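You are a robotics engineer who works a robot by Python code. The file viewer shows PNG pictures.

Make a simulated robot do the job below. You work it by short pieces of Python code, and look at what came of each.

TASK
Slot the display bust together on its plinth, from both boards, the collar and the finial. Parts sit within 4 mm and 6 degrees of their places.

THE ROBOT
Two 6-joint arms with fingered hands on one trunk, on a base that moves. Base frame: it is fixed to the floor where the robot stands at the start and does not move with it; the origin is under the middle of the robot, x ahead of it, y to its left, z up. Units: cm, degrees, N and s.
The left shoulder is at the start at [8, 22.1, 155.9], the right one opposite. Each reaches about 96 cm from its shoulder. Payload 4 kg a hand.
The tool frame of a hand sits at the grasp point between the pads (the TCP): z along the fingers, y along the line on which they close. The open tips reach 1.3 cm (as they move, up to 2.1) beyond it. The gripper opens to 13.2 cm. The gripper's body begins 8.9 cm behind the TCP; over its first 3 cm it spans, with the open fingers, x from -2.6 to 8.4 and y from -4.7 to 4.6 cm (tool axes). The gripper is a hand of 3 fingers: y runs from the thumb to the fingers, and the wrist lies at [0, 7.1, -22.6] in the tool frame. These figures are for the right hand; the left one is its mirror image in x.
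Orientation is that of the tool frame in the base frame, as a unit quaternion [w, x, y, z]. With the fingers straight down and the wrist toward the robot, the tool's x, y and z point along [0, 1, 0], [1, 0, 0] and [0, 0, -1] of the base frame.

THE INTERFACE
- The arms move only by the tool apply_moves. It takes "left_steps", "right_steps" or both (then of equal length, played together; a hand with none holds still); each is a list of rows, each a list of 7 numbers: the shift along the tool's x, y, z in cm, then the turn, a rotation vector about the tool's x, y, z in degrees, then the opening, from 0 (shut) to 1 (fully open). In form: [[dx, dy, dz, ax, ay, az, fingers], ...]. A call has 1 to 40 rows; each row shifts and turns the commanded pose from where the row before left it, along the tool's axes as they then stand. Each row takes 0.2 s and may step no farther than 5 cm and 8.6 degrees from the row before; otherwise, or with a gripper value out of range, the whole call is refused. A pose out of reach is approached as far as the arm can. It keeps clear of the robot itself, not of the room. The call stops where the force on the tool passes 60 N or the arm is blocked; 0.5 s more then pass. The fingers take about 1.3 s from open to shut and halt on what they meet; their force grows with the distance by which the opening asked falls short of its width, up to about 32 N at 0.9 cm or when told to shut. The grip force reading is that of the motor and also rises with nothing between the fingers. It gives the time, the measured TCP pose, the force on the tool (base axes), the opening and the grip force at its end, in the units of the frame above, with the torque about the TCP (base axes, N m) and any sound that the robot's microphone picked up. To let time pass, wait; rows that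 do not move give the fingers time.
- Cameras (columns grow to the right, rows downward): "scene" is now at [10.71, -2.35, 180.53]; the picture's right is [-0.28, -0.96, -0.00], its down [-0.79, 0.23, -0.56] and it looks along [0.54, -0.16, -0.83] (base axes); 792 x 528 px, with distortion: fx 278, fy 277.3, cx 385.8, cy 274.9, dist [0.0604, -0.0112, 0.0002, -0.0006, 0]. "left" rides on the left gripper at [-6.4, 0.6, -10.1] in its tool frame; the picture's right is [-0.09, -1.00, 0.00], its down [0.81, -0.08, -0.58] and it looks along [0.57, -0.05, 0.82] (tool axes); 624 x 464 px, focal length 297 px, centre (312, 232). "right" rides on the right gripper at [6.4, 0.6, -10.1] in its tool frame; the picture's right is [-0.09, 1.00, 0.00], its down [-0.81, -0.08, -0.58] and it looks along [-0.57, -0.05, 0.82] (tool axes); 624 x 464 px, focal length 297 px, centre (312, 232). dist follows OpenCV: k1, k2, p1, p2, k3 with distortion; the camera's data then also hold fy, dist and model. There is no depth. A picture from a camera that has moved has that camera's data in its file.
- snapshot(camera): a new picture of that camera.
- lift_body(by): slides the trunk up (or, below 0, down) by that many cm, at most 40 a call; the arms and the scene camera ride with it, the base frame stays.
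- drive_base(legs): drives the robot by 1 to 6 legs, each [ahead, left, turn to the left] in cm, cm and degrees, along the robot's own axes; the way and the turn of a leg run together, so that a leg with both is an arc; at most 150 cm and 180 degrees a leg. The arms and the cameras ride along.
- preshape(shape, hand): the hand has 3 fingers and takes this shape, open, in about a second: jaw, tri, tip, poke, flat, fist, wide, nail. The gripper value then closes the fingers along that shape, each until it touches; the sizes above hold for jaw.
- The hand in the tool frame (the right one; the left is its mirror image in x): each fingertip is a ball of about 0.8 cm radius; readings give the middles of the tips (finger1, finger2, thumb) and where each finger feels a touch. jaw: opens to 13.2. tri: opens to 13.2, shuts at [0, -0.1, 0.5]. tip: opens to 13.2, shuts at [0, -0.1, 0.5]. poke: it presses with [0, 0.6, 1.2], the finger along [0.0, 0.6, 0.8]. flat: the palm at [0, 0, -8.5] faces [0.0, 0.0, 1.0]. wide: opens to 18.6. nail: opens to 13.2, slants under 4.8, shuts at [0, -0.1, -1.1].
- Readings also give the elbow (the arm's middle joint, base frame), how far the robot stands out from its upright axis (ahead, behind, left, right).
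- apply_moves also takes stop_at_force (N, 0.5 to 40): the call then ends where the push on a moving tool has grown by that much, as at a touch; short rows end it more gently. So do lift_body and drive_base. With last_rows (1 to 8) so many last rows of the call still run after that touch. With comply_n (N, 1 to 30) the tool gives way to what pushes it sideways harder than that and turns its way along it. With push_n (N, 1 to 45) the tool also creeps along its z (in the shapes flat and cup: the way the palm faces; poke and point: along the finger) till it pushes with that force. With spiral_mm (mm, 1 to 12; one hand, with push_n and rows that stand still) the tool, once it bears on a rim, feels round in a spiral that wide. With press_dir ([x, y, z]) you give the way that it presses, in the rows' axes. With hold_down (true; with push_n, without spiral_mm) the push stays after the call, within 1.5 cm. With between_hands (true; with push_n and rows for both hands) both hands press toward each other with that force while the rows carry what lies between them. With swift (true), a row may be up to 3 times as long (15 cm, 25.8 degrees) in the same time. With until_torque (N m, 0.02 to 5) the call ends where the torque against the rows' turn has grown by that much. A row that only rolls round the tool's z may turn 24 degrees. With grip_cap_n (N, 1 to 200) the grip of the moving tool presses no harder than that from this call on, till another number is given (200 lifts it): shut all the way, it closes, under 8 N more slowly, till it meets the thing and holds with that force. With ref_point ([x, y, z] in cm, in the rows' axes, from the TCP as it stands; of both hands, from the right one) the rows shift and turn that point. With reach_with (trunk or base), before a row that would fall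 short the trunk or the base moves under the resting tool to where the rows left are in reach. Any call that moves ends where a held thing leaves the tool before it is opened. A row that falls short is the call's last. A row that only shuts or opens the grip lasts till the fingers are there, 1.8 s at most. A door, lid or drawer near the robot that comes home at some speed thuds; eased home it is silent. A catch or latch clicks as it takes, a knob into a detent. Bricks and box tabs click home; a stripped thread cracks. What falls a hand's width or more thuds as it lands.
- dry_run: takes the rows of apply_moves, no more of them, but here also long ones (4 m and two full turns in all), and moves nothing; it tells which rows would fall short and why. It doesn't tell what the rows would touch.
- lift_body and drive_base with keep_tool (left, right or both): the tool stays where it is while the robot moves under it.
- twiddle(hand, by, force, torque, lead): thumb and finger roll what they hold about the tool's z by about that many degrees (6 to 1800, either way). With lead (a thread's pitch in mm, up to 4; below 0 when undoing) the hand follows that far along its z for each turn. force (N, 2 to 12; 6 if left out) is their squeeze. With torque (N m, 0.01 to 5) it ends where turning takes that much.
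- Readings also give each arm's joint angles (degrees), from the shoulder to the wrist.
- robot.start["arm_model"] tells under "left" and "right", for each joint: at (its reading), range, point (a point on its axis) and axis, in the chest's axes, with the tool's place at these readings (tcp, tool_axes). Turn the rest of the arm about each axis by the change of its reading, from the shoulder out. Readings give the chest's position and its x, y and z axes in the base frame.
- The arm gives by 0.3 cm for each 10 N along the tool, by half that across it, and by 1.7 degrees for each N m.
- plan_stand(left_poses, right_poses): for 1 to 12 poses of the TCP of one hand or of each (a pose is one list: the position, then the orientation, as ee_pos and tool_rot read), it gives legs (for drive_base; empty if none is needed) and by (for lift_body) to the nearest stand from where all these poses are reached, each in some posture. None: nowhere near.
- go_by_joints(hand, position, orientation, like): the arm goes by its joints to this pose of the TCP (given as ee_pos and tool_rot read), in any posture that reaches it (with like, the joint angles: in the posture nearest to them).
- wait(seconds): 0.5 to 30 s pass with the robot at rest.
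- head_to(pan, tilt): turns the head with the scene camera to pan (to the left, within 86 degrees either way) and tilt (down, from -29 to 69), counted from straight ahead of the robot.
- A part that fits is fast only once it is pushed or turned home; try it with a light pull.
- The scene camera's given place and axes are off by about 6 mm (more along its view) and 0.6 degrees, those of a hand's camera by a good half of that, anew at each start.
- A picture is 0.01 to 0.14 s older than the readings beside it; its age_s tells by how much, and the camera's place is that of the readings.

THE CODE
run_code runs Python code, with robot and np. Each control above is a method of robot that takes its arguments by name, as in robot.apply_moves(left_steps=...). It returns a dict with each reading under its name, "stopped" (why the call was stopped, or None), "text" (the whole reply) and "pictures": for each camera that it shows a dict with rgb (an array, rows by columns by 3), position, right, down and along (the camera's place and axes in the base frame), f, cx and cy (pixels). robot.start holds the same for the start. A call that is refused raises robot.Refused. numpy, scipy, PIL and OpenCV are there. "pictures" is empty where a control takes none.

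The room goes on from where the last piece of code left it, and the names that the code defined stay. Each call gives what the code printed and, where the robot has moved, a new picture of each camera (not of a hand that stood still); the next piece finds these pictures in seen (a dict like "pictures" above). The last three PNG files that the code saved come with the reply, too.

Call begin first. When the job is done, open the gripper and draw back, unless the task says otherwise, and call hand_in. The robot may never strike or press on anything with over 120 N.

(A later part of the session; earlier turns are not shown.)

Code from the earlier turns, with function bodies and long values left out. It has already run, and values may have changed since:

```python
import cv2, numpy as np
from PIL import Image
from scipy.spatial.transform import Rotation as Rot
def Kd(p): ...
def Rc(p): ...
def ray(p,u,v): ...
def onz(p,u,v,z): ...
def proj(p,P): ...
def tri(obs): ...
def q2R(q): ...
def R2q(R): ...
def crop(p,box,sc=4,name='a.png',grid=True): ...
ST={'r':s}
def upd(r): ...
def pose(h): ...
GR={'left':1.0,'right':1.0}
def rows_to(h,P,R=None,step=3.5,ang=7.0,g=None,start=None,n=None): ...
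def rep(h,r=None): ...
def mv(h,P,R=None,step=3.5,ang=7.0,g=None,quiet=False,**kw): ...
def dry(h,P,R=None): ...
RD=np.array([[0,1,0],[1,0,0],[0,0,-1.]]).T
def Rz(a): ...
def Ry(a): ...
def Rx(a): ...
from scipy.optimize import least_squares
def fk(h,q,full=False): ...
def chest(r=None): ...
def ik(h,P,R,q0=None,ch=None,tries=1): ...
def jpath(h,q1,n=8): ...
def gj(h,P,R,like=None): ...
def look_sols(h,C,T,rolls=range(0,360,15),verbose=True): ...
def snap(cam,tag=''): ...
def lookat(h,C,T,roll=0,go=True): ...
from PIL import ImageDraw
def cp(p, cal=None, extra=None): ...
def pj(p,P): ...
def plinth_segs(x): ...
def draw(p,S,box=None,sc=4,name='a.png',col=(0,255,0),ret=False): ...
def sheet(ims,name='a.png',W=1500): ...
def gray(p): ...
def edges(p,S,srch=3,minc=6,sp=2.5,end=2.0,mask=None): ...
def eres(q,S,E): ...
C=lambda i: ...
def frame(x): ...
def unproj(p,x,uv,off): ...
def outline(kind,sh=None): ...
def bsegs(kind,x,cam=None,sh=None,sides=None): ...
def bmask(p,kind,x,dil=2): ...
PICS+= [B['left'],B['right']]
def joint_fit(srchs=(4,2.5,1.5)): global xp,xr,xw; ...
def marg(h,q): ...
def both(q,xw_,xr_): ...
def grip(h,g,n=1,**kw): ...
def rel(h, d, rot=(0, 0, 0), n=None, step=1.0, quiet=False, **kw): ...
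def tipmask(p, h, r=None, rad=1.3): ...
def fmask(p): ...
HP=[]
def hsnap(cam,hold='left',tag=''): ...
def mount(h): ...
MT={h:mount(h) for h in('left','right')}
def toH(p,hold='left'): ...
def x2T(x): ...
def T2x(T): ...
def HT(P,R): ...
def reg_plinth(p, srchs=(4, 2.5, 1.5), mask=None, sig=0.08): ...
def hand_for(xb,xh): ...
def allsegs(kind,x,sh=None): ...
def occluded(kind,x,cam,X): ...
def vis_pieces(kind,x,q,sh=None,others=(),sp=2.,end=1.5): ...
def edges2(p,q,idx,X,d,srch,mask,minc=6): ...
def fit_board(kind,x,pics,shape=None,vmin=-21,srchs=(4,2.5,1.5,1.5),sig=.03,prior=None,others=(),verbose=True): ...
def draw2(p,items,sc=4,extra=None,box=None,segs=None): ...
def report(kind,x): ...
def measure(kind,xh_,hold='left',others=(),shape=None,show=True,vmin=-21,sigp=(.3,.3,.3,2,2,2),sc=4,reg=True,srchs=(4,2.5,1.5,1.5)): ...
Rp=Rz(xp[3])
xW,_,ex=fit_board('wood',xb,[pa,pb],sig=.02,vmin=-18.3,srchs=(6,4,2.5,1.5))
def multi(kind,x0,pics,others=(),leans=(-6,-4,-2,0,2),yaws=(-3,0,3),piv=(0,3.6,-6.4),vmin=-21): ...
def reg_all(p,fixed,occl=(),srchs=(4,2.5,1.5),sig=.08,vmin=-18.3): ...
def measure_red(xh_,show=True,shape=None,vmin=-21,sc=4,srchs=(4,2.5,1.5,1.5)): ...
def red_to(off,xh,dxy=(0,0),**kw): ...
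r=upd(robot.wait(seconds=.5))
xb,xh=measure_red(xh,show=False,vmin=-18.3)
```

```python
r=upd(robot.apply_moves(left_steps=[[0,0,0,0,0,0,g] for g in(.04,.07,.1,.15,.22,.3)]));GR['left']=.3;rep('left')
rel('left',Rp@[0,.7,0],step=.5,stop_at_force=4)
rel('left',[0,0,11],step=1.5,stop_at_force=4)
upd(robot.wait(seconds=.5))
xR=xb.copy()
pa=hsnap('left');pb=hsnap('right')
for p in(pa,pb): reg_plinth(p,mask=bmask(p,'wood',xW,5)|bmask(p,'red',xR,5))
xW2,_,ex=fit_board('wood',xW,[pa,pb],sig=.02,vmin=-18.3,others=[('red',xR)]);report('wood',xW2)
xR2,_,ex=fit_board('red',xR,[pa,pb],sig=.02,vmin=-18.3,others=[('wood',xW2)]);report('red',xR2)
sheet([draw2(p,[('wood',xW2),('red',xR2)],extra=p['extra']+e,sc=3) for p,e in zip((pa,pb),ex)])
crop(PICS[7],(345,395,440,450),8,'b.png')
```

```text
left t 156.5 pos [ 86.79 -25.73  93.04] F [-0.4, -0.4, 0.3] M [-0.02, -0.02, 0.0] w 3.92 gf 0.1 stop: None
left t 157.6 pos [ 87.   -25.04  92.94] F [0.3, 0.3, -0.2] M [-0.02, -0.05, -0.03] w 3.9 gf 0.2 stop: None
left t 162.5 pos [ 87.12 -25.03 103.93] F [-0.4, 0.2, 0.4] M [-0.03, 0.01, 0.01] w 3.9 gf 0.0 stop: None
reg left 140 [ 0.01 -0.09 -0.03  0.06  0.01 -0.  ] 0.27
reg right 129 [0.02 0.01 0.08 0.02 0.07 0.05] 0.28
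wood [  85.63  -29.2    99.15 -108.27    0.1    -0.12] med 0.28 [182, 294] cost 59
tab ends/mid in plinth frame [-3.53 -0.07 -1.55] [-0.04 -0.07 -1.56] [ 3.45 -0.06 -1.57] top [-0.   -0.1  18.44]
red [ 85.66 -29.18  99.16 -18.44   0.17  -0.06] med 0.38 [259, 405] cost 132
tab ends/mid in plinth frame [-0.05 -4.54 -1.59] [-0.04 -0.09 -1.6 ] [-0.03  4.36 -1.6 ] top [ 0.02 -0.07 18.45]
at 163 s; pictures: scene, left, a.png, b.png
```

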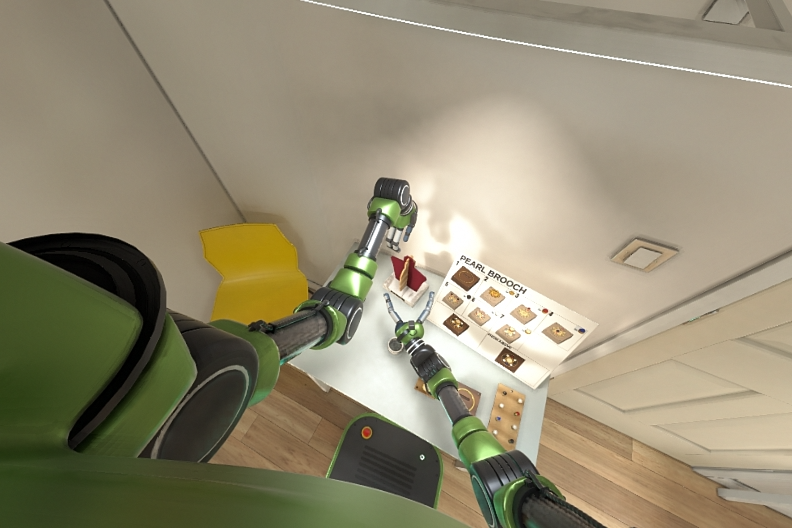

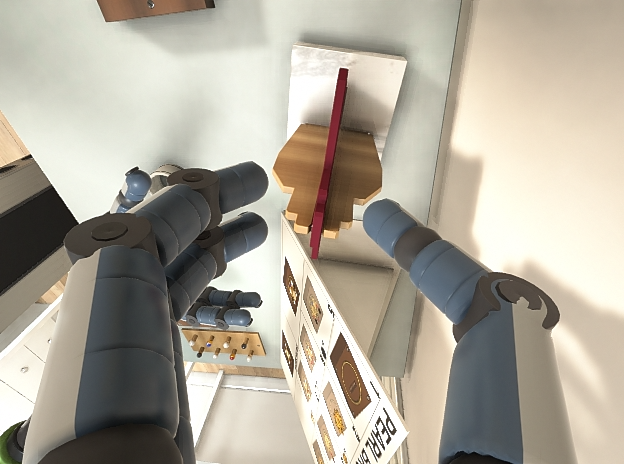

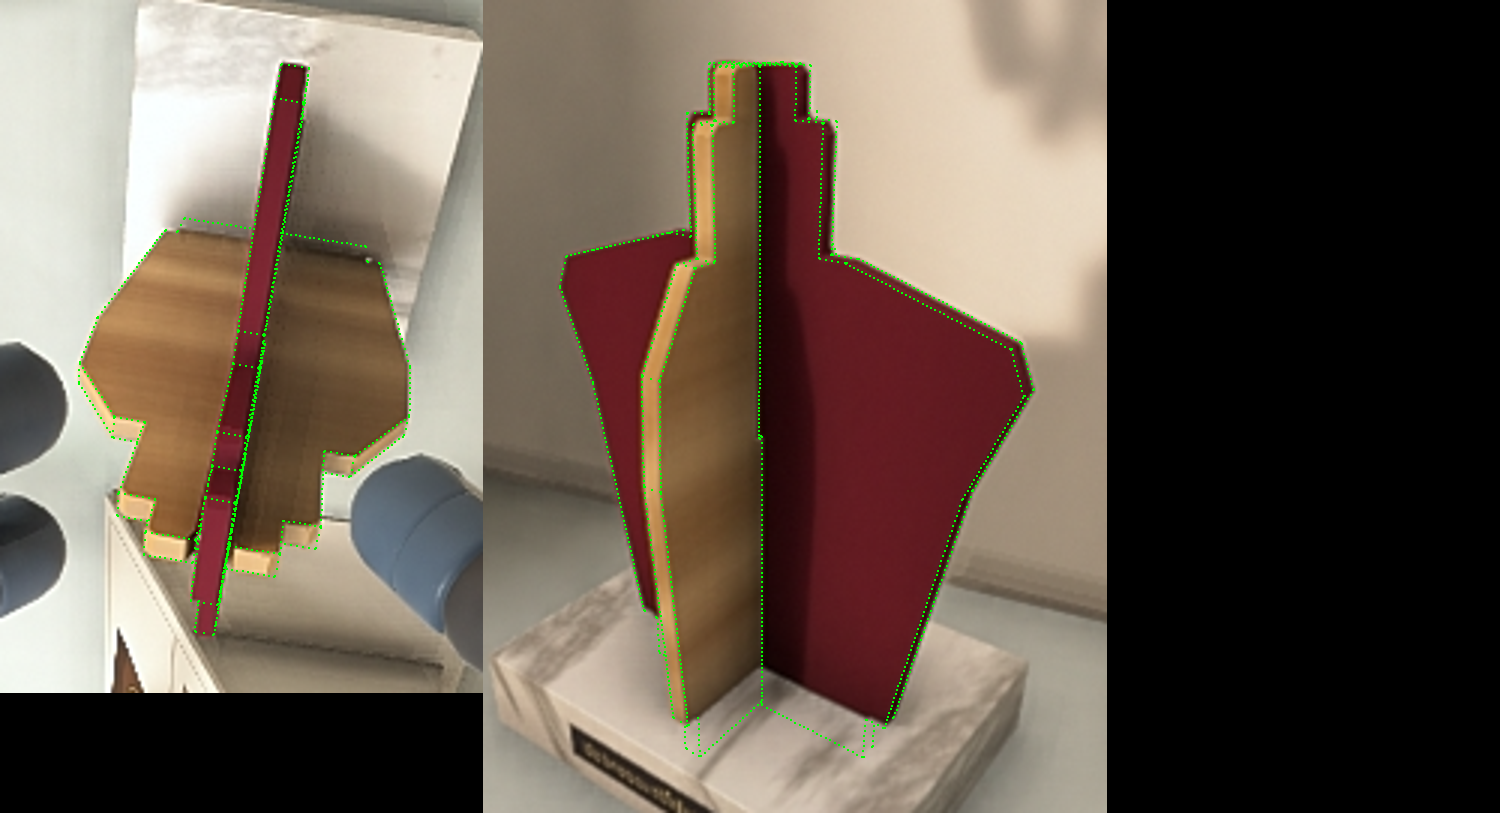

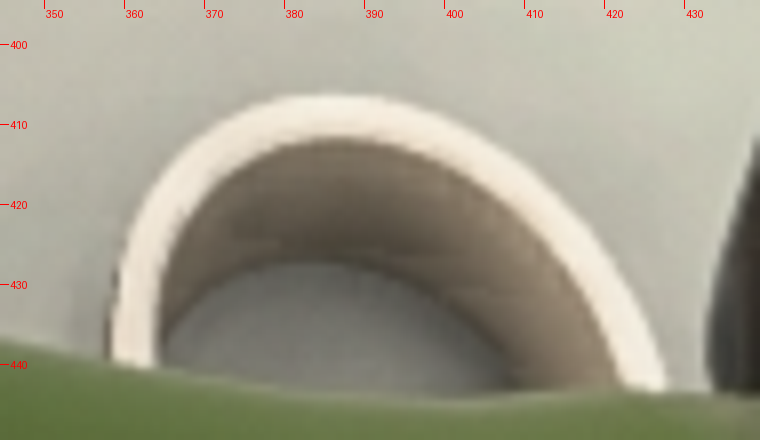

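```python
xW=xW2;xR=xR2
def circ(c,R,r,z,n=36):
    a=np.linspace(0,2*np.pi,n+1);P=np.c_[r*np.cos(a),r*np.sin(a),np.full(n+1,z)]@R.T+c;return np.stack([P[:-1],P[1:]],1)
def around(p,P,w,sc):
    u,v=pj(cp(p),P)[0];return (int(u-w),int(v-w),int(u+w),int(v+w))
def cropim(p,box,sc):
    crop(p,box,sc,'tmp.jpg');return Image.open('tmp.jpg').copy()
sheet([cropim(p,around(p,[61.2,-33.4,79.5],28,8),8) for p in (PICS[3],PICS[4],PICS[5],PICS[6],HP[1],HP[-8])],'a.png')
sheet([cropim(p,around(p,[88.8,-5.3,79.5],w,8),int(240/w)) for p,w in ((PICS[4],30),(PICS[6],30),(HP[5],48),(HP[4],24),(PICS[10],34),(HP[17],48))],'b.png')
print([(i,p['cam'],p['position']) for i,p in enumerate(HP)])
```

```text
[(0, 'right', array([ 55.07, -51.95, 103.94])), (1, 'left', array([ 68.03, -17.62, 111.08])), (2, 'right', array([ 55.09, -51.96, 103.92])), (3, 'left', array([ 79.52, -25.19, 111.14])), (4, 'right', array([ 55.08, -51.95, 103.93])), (5, 'left', array([ 86.11, -28.61, 111.06])), (6, 'left', array([ 91.36, -31.59, 107.65])), (7, 'right', array([ 64.75, -36.08,  98.63])), (8, 'left', array([ 91.81, -31.13, 106.59])), (9, 'right', array([ 64.74, -36.08,  98.63])), (10, 'left', array([ 91.64, -31.14, 105.42])), (11, 'right', array([ 64.74, -36.08,  98.63])), (12, 'left', array([ 91.62, -31.18, 104.5 ])), (13, 'right', array([ 64.73, -36.08,  98.63])), (14, 'left', array([ 91.81, -31.17, 113.46])), (15, 'right', array([ 64.74, -36.08,  98.63])), (16, 'left', array([ 74.42,   0.89, 113.15])), (17, 'right', array([ 57.9 , -36.14, 103.76])), (18, 'left', array([ 75.  ,   0.67, 107.46])), (19, 'right', array([ 57.88, -36.14, 103.76])), (20, 'left', array([ 89.43, -19.39, 126.2 ])), (21, 'right', array([ 60.98, -38.42, 111.96])), (22, 'left', array([ 89.65, -19.56, 123.69])), (23, 'right', array([ 60.98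, -38.42, 111.96])), (24, 'left', array([ 89.59, -19.34, 113.78])), (25, 'right', array([ 60.98, -38.42, 111.96])), (26, 'left', array([ 89.73, -19.32, 111.4 ])), (27, 'right', array([ 60.98, -38.42, 111.96])), (28, 'left', array([ 89.43, -19.2 , 105.11])), (29, 'right', array([ 63.12, -36.79, 100.57])), (30, 'left', array([ 89.48, -19.34, 104.75])), (31, 'right', array([ 63.12, -36.8 , 100.57])), (32, 'left', array([ 89.52, -19.13, 103.85])), (33, 'right', array([ 63.11, -36.8 , 100.58])), (34, 'left', array([ 89.43, -19.32, 102.83])), (35, 'right', array([ 63.11, -36.79, 100.58])), (36, 'left', array([ 89.71, -18.7 , 113.87])), (37, 'right', array([ 63.11, -36.8 , 100.58]))]
at 163 s; pictures: a.png, b.png
```

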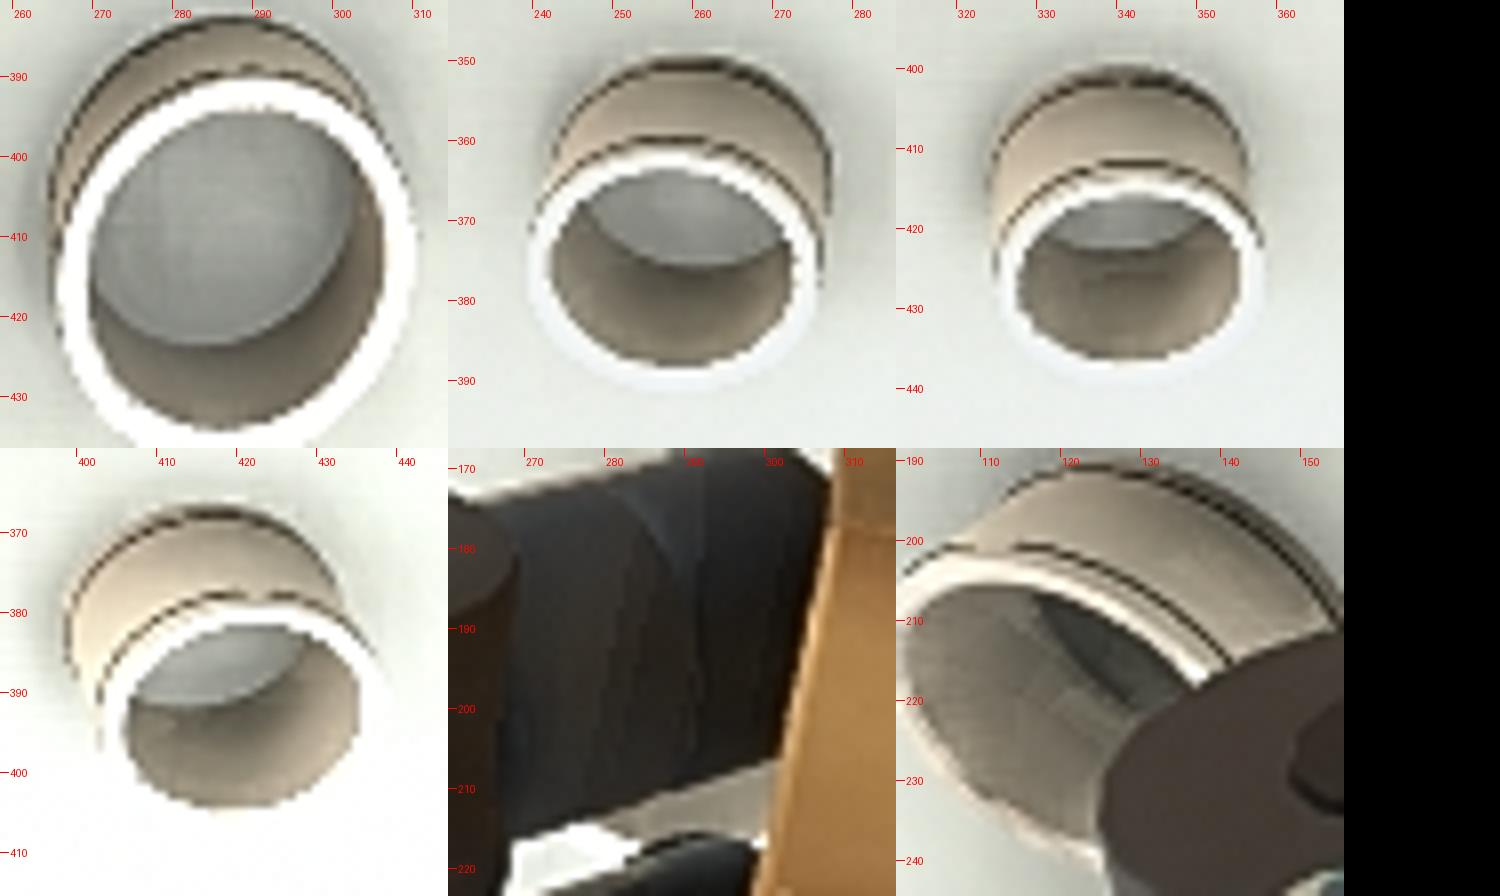

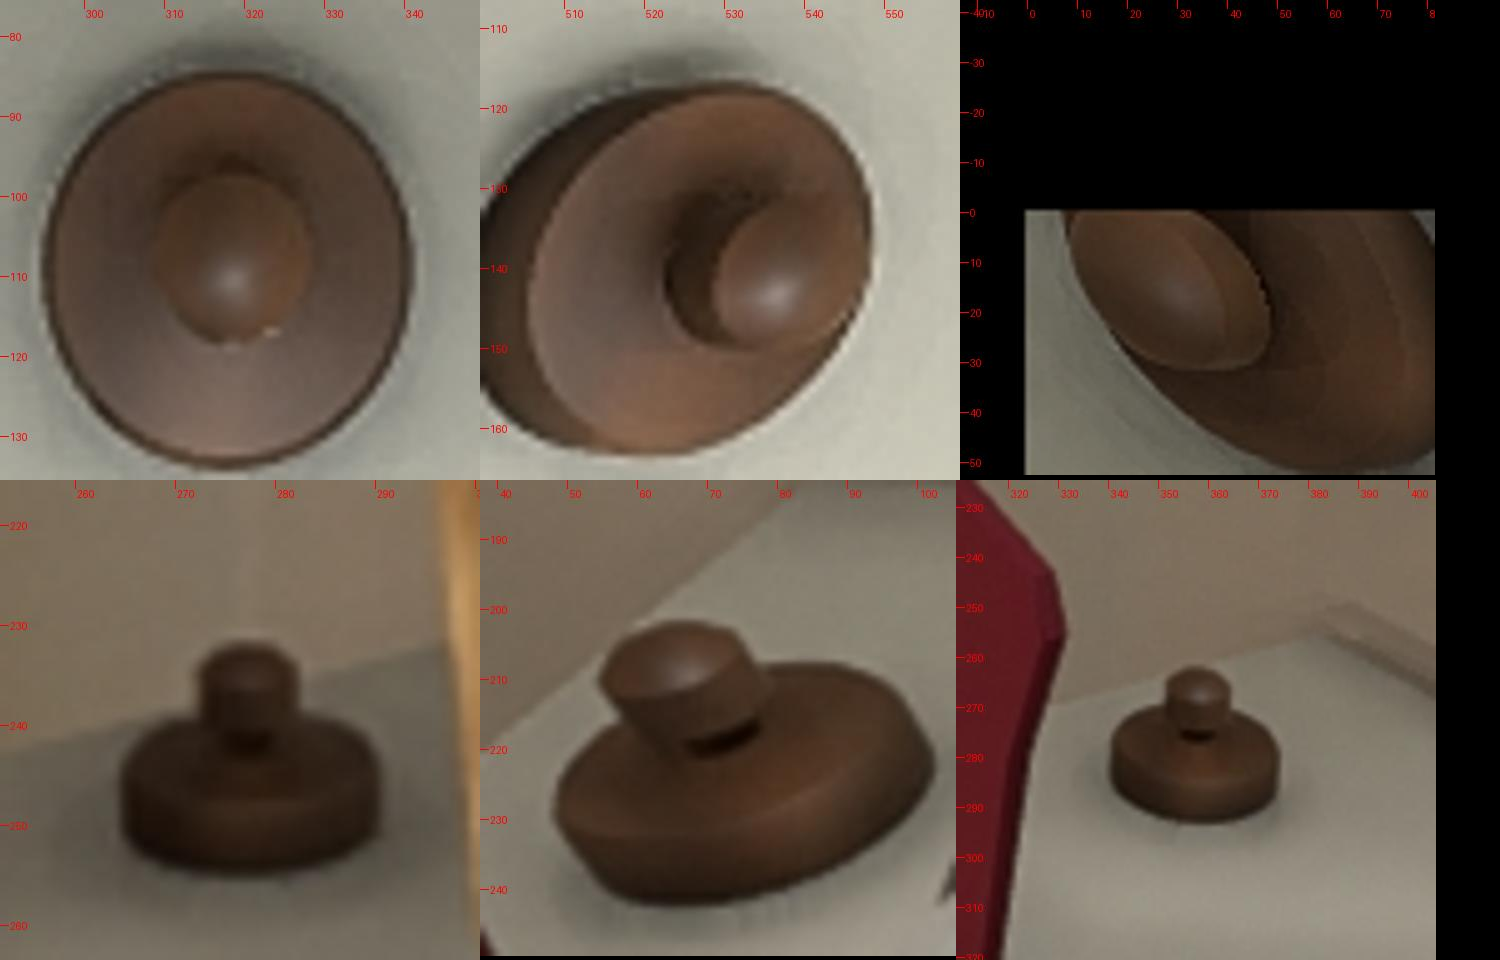

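```python
def collar_segs(y,n=24):
    # y: top centre xyz, tilt x, tilt y, ri, ro, h
    R=Rx(y[3])@Ry(y[4]);c=y[:3]
    return np.concatenate([circ(c,R,y[5],0,n),circ(c,R,y[6],0,n),circ(c,R,y[5],-y[7],n),circ(c,R,y[6],-y[7],n)])
def collar_occ(y,cam,X):
    R=Rx(y[3])@Ry(y[4]);c=R.T@(cam-y[:3]);Y=(X-y[:3])@R;d=c-Y;d/=np.linalg.norm(d,axis=1)[:,None]
    Z=Y[:,None]+np.linspace(.05,8,120)[None,:,None]*d[:,None];r=np.hypot(Z[...,0],Z[...,1])
    return ((r>y[5]+.02)&(r<y[6]-.03)&(Z[...,2]<-.01)&(Z[...,2]>-y[7]+.01)).any(1)
NC=72
def collar_pts(y,q,others=()):
    S=collar_segs(y,NC);X=S.mean(1);v=~collar_occ(y,q['position'],X)
    for k,x in others: v&=~occluded(k,x,q['position'],X)
    uv=pj(q,S.reshape(-1,3)).reshape(-1,2,2);d=uv[:,1]-uv[:,0];d/=np.linalg.norm(d,axis=1)[:,None]
    idx=np.arange(len(S));return idx[v],X[v],d[v]
def fit_collar(y,pics,sig,srchs=(4,2.5,1.5,1.5),sige=.03,others=(),rings=(0,1,2,3)):
    y=np.array(y,float);y0=y.copy();exs=[np.zeros(6) for p in pics]
    for srch in srchs:
        Es=[]
        for p,e in zip(pics,exs):
            q=cp(p,None,p.get('extra',np.zeros(6))+e);idx,X,d=collar_pts(y,q,others);v=np.isin(idx//NC,rings);Es.append(edges2(p,q,idx[v],X[v],d[v],srch,fmask(p)))
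        def f(z):
            S=collar_segs(z[:8],NC)
            r=np.concatenate([eres(cp(p,None,p.get('extra',np.zeros(6))+z[8+6*k:][:6]),S,Es[k])/.6 for k,p in enumerate(pics)])
            return np.r_[np.sign(r)*np.sqrt(np.log1p(r*r)),(z[:8]-y0)/sig,z[8:]/sige]
        o=least_squares(f,np.r_[y,np.concatenate(exs)],max_nfev=15);y=o.x[:8];exs=[o.x[8+6*k:][:6] for k in range(len(pics))]
    print('collar',y,np.median(np.abs(o.fun)).round(2),[len(e) for e in Es]);return y,exs
def draw_pts(p,X,extra=None,sc=6,pad=12,box=None):
    q=cp(p,None,extra);uv=pj(q,X)
    if box is None: box=(int(uv[:,0].min()-pad),int(uv[:,1].min()-pad),int(uv[:,0].max()+pad),int(uv[:,1].max()+pad))
    im=draw(q,np.zeros((0,2,3)),box,sc,ret=True);d=ImageDraw.Draw(im)
    for u,v in (uv-box[:2]+.5)*sc: d.rectangle([u-.5,v-.5,u+.5,v+.5],fill=(255,0,0))
    return im
print(tri([(C(3),288,414),(C(4),257.5,376),(C(5),341.5,426),(C(6),420.7,393)]))
cs=[PICS[i] for i in(0,3,4,5,6,11)]+[HP[0]]
yc,ex=fit_collar([61.3,-33.3,81.2,0,0,2.3,2.75,3],cs,np.array([1,1,1,.01,.01,.5,.5,.5]),rings=(0,2))
yc,ex=fit_collar(yc,cs,np.array([1,1,1,.01,.01,.5,.5,.5]),srchs=(1.5,1.5))
sheet([draw_pts(p,collar_pts(yc,cp(p))[1],p['extra']+e) for p,e in zip(cs,ex)])
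```

```text
(array([ 61.13, -33.4 ,  80.41]), array([0.03, 0.01, 0.02, 0.04]))
collar [ 61.27 -33.27  80.72   0.     0.     2.32   2.75   2.59] 0.27 [106, 105, 98, 92, 95, 101, 31]
collar [ 61.25 -33.28  80.72   0.     0.     2.32   2.78   2.61] 0.29 [214, 213, 187, 174, 167, 210, 60]
at 163 s; pictures: a.png
```

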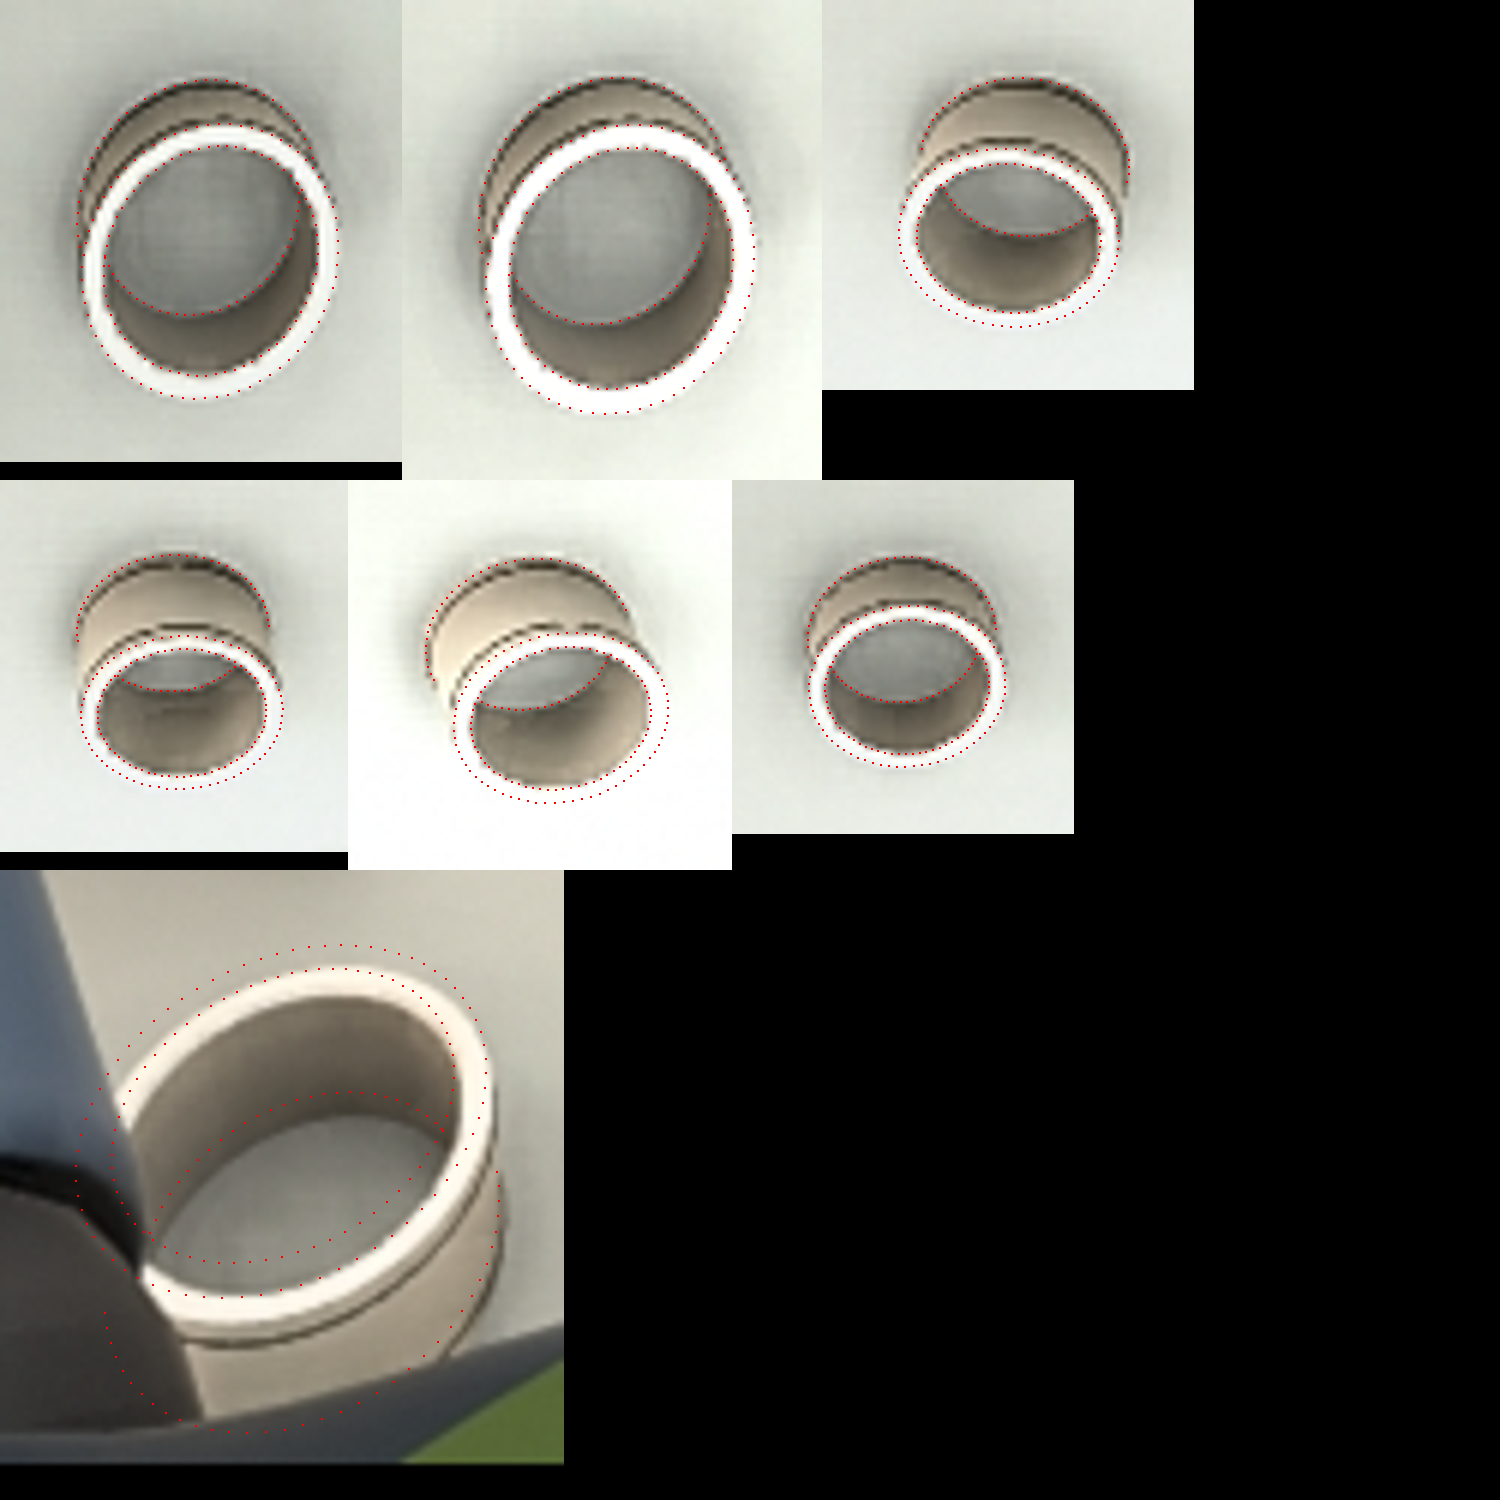

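```python
p,Rr=pose('right');mv('right',p+[-10,-8,4],Rr)
P,R=lookat('right',[48,-58,102],[62,-33,82],go=False);dry('right',P,R)
Rc_=Rz(116.7)@RD
for z in (104,90,80): print(ik('left',[61.2,-33.3,z],Rc_))
print(ik('left',[85.7,-29.1,97],Rc_))
```

```text
right t 164.5 pos [ 63.32 -41.41  99.16] F [-1.1, 0.0, 0.1] M [-0.02, -0.01, 0.01] w 13.19 gf 0.0 stop: None
tcp [ 52.98 -49.15  95.3 ] z [0.49 0.87 0.01] [  18.  -16.    0.   77.   72. -113.  -38.] 0.0 tips [ 59.74 -52.37  95.99] [ 46.72 -45.05  94.61]
every row is in reach
right fingertips at the last pose, as now bent (base frame): [[59.6, -52.0, 97.3], [59.8, -52.1, 94.9], [46.8, -44.9, 94.7]]
(array([-10.54,  -8.22,   0.  , 123.82,  30.82, -89.04, 133.96]), np.float64(7.088619030316236e-13))
(array([-10.52, -11.01,   0.  , 102.74,  33.37, -68.73, 121.08]), np.float64(3.1212689124231176e-11))
(array([-10.5 ,  -7.54,   0.  ,  82.35,  38.73, -55.02, 109.8 ]), np.float64(4.0807384576211895e-13))
(array([ -1.6 ,  27.21,   0.  ,  66.28,  35.83, -75.25, 114.42]), np.float64(3.5454993120222913e-14))
at 164 s; pictures: scene, right
```

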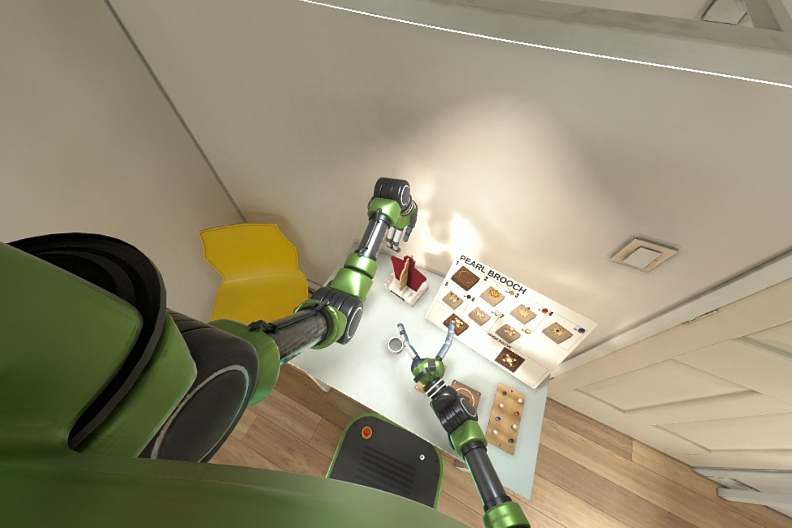

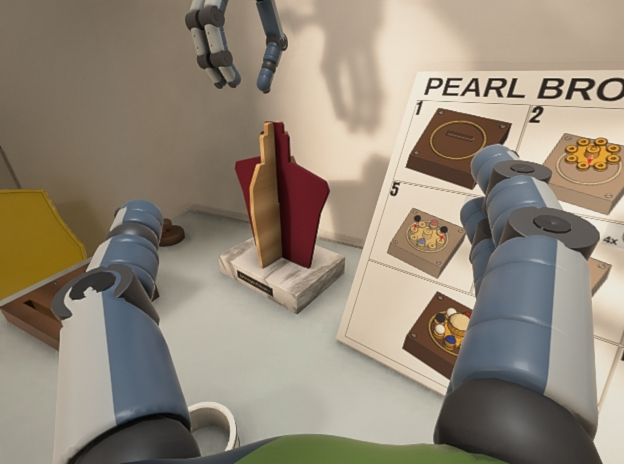

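```python
P,R=lookat('right',[48,-60,103],[62,-33,82],roll=15)
rel('left',[0,0,2],step=2)
mv('left',[70,-28,105],Rz(135)@RD,g=.6)
mv('left',[61.25,-33.3,100],Rc_)
mv('left',[61.25,-33.3,86],Rc_,step=2.5)
upd(robot.wait(seconds=.5))
pa=hsnap('left');pb=hsnap('right')
yc2,ex=fit_collar(yc-[0,0,.1,0,0,0,0,0],[pa,pb],np.array([1,1,1,.01,.01,.05,.05,.05]),srchs=(6,4,2.5,1.5),sige=.06)
print(ex,pose('left')[0])
sheet([draw_pts(p,collar_pts(yc2,cp(p))[1],p['extra']+e) for p,e in zip((pa,pb),ex)])
```

```text
tcp [ 52.78 -51.01  96.34] z [ 0.59  0.81 -0.01] [  23.  -19.    0.   79.   80. -115.  -26.] 0.33 tips [ 59.09 -54.99  95.42] [ 47.06 -46.22  97.25]
left t 165.2 pos [ 86.96 -25.   105.95] F [-0.7, 0.8, 1.0] M [-0.01, -0.04, -0.05] w 3.9 gf 0.0 stop: None
left t 166.8 pos [ 69.83 -28.2  105.47] F [0.9, -0.1, -1.0] M [-0.01, 0.0, -0.01] w 7.87 gf 0.1 stop: None
left t 168.3 pos [ 61.38 -33.54  99.85] F [-0.1, 0.0, 0.4] M [0.02, 0.02, -0.02] w 7.87 gf 0.0 stop: None
left t 170.1 pos [ 61.51 -33.35  87.24] F [-7.0, -0.7, 37.2] M [-0.21, -0.47, -0.07] w 7.87 gf 0.0 stop: None
collar [ 61.11 -33.49  80.63   0.     0.     2.35   2.78   2.6 ] 0.32 [198, 55]
[array([ 0.02,  0.  , -0.02,  0.  ,  0.01,  0.  ]), array([-0.02,  0.02, -0.  , -0.01, -0.01,  0.  ])] [ 61.53 -33.36  87.22]
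at 171 s; pictures: scene, right, left, a.png
```

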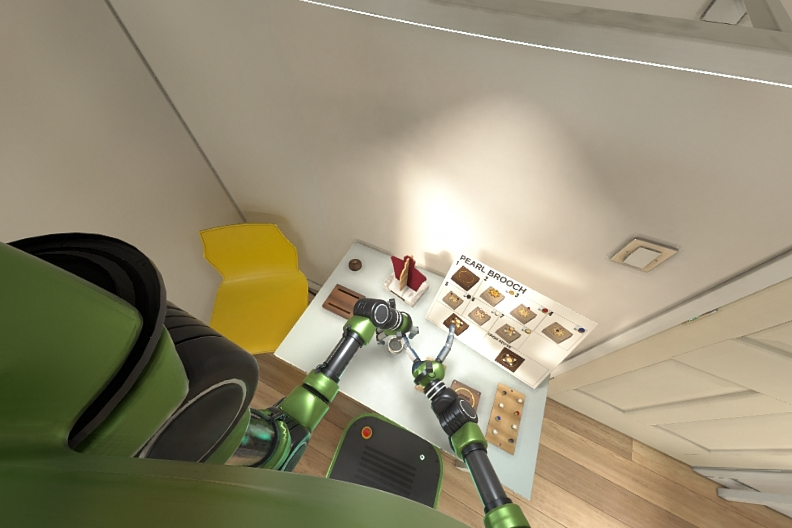

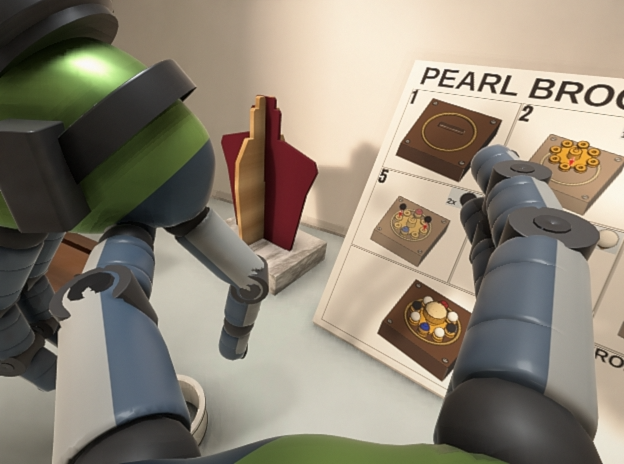

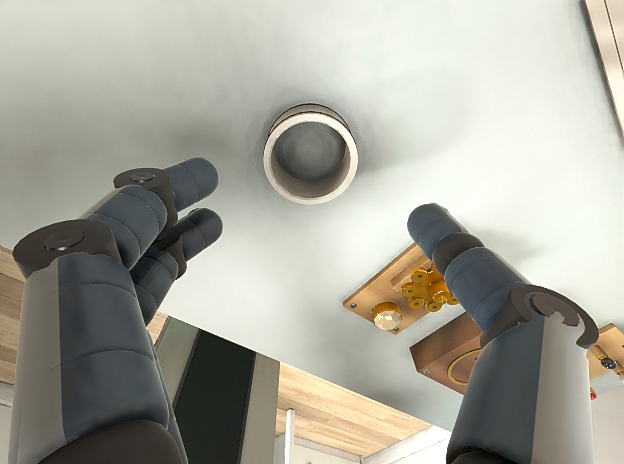

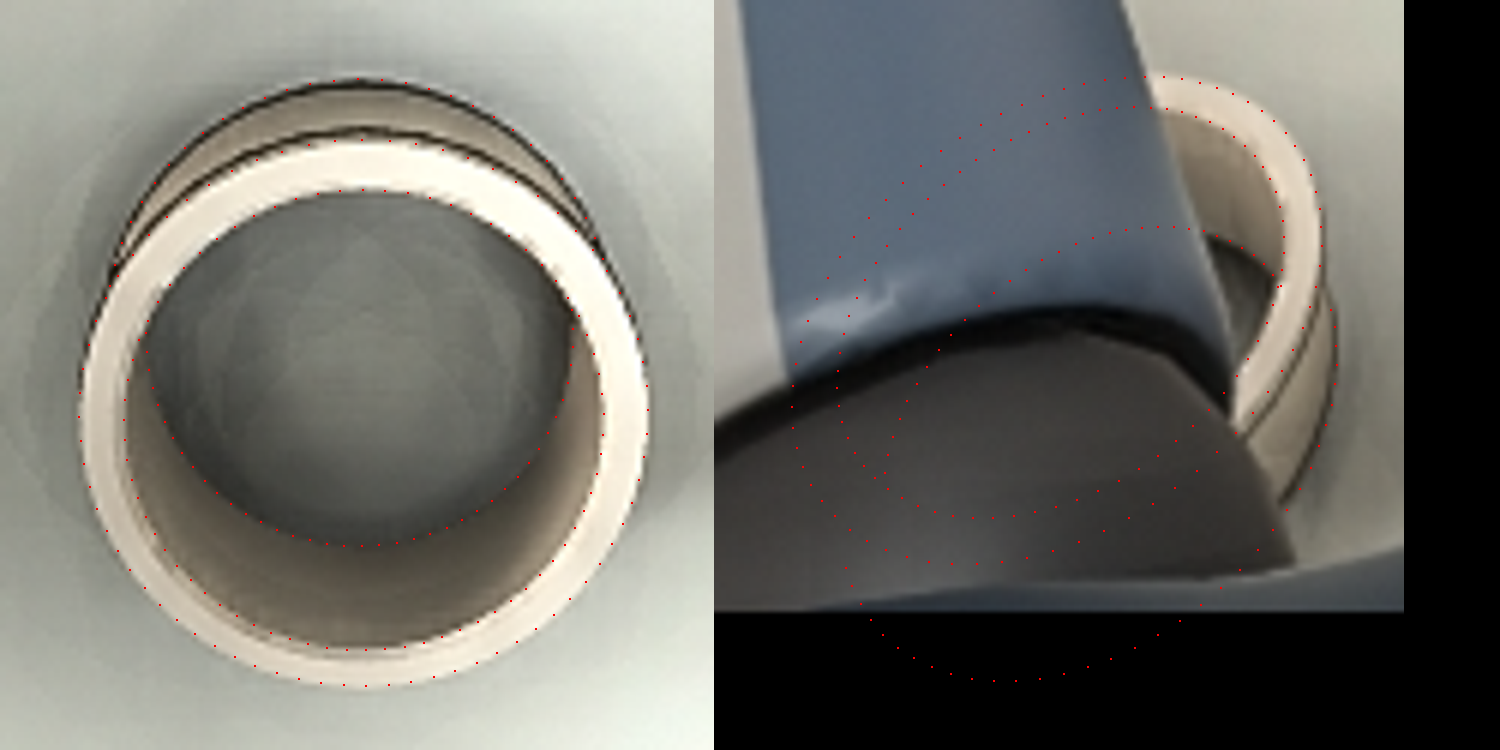

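```python
rel('left',[0,0,5],step=1.5);rep('right')
p,Rr=pose('right');mv('right',p+[-6,-12,0],Rr,step=2,stop_at_force=8)
r=upd(robot.wait(seconds=.5));rep('left');rep('right');print(r['right_fingertips'],r['left_fingertips'])
```

```text
left t 172.2 pos [ 61.4  -33.3   90.97] F [-0.4, 0.5, 0.5] M [-0.02, 0.01, 0.0] w 7.87 gf 0.1 stop: None
right t 172.2 pos [ 63.26 -41.46  99.23] F [0.1, 0.3, -0.2] M [0.0, 0.0, 0.0] w 13.18 gf 0.1 stop: None
right t 178.5 pos [ 57.42 -53.32  99.2 ] F [0.1, 0.6, 0.0] M [-0.01, 0.04, -0.01] w 13.19 gf 0.0 stop: None
left t 179.0 pos [ 61.38 -33.3   91.  ] F [0.1, 0.2, 0.1] M [0.02, 0.0, -0.01] w 7.87 gf 0.1 stop: None
right t 179.0 pos [ 57.49 -53.23  99.27] F [-0.3, 0.6, 0.4] M [0.01, 0.02, 0.04] w 13.19 gf 0.0 stop: None
[[1.23, 7.33, 0.52], [-1.18, 7.44, 0.44], [0.01, -7.47, 0.44]] [[-1.24, 4.73, 0.58], [1.19, 4.7, 0.61], [-0.05, -4.79, 0.39]]
at 179 s; pictures: scene, right, left
```

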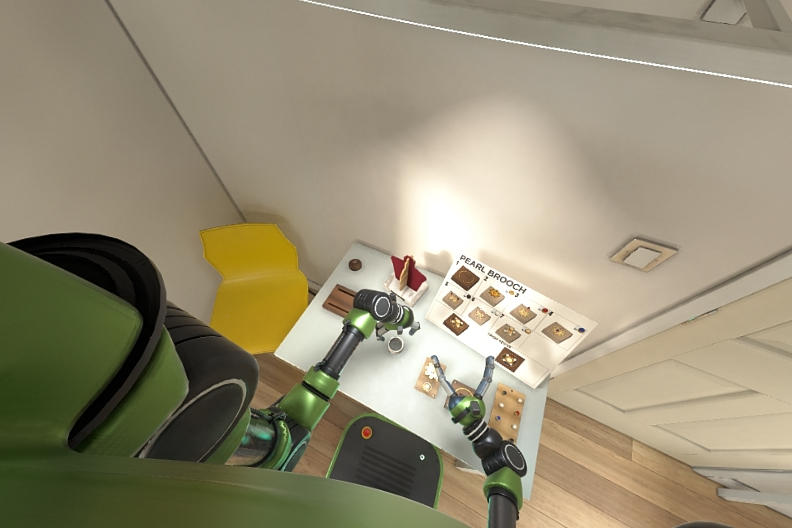

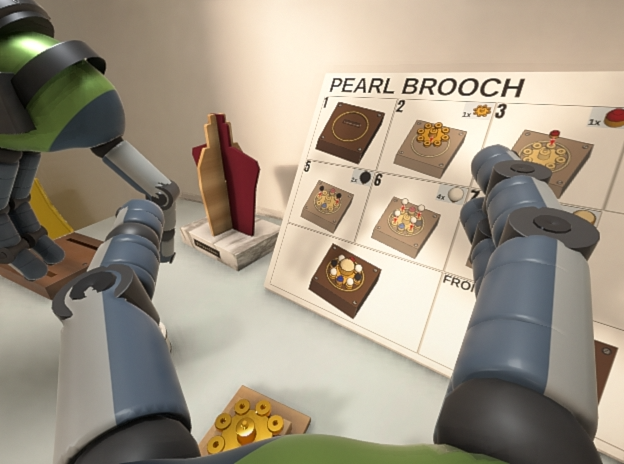

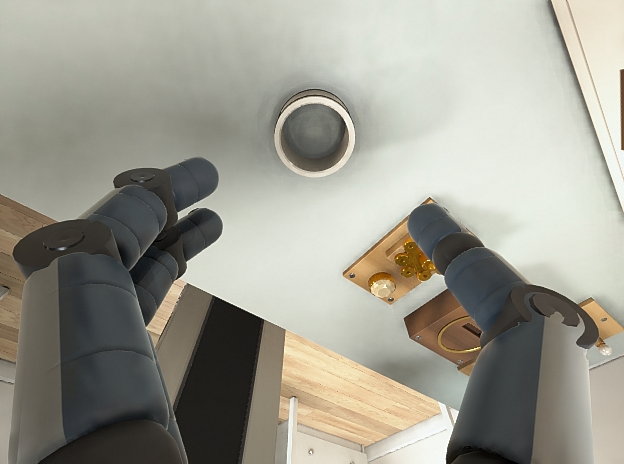

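```python
def hand_pts(h,P,R,g):
    w=.85+6.6*g;sx=1 if h=='right' else -1
    L=[([x,s_*w,.5],1.1) for x,s_ in((1.2,1),(-1.2,1),(0,-1))]+[([x,s_*(3.8+.45*w),-4.3],1.4) for x,s_ in((1.2,1),(-1.2,1),(0,-1))]
    L+=[([0,0,-12],5.0),([6.5*sx,.6,-11],2.5),([-4.5*sx,.6,-11],2.5),([0,3,-17],4.5),([0,7.1,-22.6],5.5)]
    return np.array([P+R@np.array(a) for a,b in L]),np.array([b for a,b in L])
def clearance(h,P,R=None,g=None):
    p0,R0=pose(h);R=R0 if R is None else R;o='right' if h=='left' else 'left';Q,rq=hand_pts(o,*pose(o),GR[o]);rv=Rot.from_matrix(R0.T@R).as_rotvec();best=99
    for t in np.linspace(0.05,1,20):
        A_,ra=hand_pts(h,p0+(np.array(P)-p0)*t,R0@Rot.from_rotvec(rv*t).as_matrix(),max(GR[h],g or 0))
        best=min(best,(np.linalg.norm(A_[:,None]-Q[None],axis=2)-ra[:,None]-rq[None]).min())
    return best
_mv=mv
def mv(h,P,R=None,*a,**kw):
    c=clearance(h,P,R,kw.get('g'))
    if c<1.5: raise RuntimeError('hands too near: %.1f'%c)
    return _mv(h,P,R,*a,**kw)
_lookat=lookat
def lookat(h,C_,T,roll=0,go=True):
    P,R=_lookat(h,C_,T,roll,False)
    if go:
        if ik(h,P,R)[1]>.1: raise RuntimeError('no ik')
        mv(h,P,R)
    return P,R
pa=hsnap('left')
yc3,ex=fit_collar(yc2,[pa],np.array([1,1,.05,.01,.01,.01,.01,.01]),srchs=(6,4,2.5,1.5),sige=.02)
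print(clearance('left',[61.15,-33.4,80.2],Rc_))
mv('left',[61.15,-33.42,84],Rc_,step=1.5,g=.52,stop_at_force=5)
upd(robot.wait(seconds=.5))
pa=hsnap('left')
yc3,ex=fit_collar(yc3,[pa],np.array([1,1,.1,.01,.01,.01,.01,.01]),srchs=(6,4,2.5,1.5),sige=.02)
print('cam-derived tcp',pa['position']-pa['tR']@MT['left'][0],pose('left')[0])
```

```text
collar [ 61.17 -33.43  80.62   0.    -0.     2.35   2.78   2.6 ] 0.28 [198]
7.731604212948836
left t 183.0 pos [ 61.28 -33.2   83.72] F [-0.2, -0.3, -0.3] M [-0.01, 0.0, 0.0] w 6.78 gf 0.0 stop: None
collar [ 61.17 -33.43  80.62   0.    -0.     2.35   2.78   2.6 ] 0.0 [0]
cam-derived tcp [ 61.32 -33.32  83.72] [ 61.31 -33.19  83.72]
at 183 s; pictures: scene, left
```

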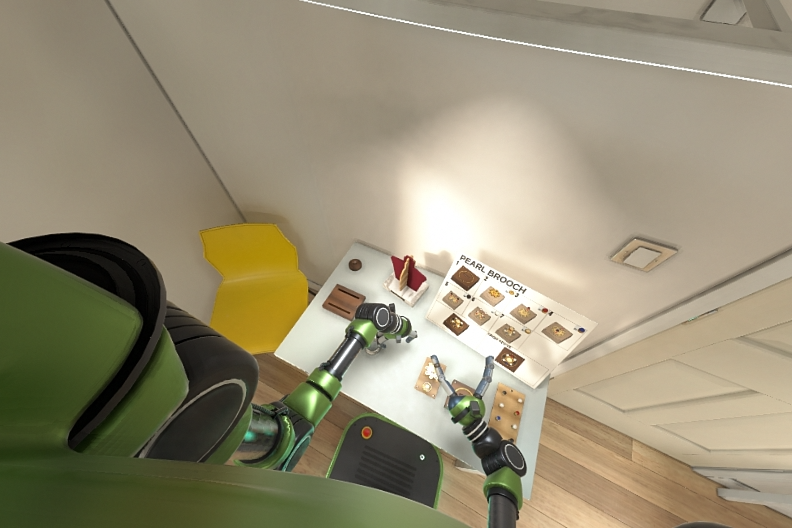

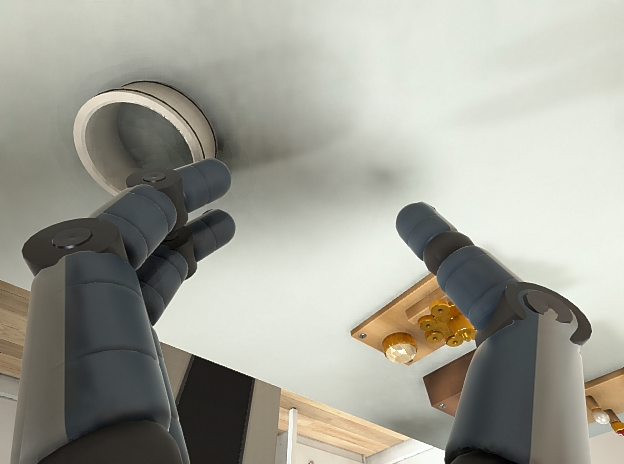

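```python
print(ST['r']['text'])
pa=hsnap('left');pb=hsnap('right');sc2=snap('scene')
print(onz(cp(pa),137,143,80.6),pa['position'],pa['along'],pa['right'])
print(pj(cp(pa),[61.17,-33.43,80.6]))
crop(sc2,(310,240,470,400),6,'a.png');Image.fromarray(pb['rgb']).save('b.png');Image.fromarray(pa['rgb']).save('c.png')
```

```text
time_s: 183.5
left_ee_pos: [61.31, -33.19, 83.72]
left_tool_rot: [-0.001, -0.229, 0.973, -0.001]
left_ft_force: [0.3, -0.2, 0.3]
left_mean force: [0.1, 0.34, 0.26]
left_moment: [0.05, -0.01, 0.0]
left_width: 6.78
left_finger_force: 0.0
left_shape: jaw
left_fingertips: [[-1.22, 4.18, 0.51], [1.22, 4.16, 0.5], [0.01, -4.32, 0.41]]
left_joint angles: [-9.9, -9.6, 0.0, 90.9, 36.7, -60.7, 113.7]
left_elbow: [25.3, -21.64, 115.2]
right_ee_pos: [57.46, -53.17, 99.27]
right_tool_rot: [-0.091, 0.648, 0.139, 0.744]
right_ft_force: [0.1, -0.8, 0.4]
right_mean force: [-0.1, -0.06, 0.02]
right_moment: [0.0, 0.0, 0.01]
right_width: 13.19
right_finger_force: 0.1
right_shape: jaw
right_fingertips: [[1.23, 7.33, 0.52], [-1.18, 7.44, 0.44], [0.01, -7.47, 0.44]]
right_joint angles: [7.6, -31.1, 0.0, 88.5, 105.2, -71.5, -44.0]
right_elbow: [12.03, -63.65, 118.95]
trunk travel left (down, up): [-78.1, 5.9]
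robot x, y, heading: [19.95, -43.74, 0.5]
stands out: [49.6, 29.0, 30.4, 30.1]
chest position: [19.94, -43.8, 152.68]
chest axes: [[1.0, 0.0036, -0.0006], [-0.0036, 1.0, 0.0], [0.0006, 0.0, 1.0]]
head pan, tilt: [19.9, 58.0]
[ 58.71 -25.55  80.6 ] [ 66.72 -29.77  93.85] [-0.49 -0.31 -0.82] [ 0.53 -0.85  0.  ]
[[315.93 186.27]]
at 183 s; pictures: a.png, b.png, c.png
```

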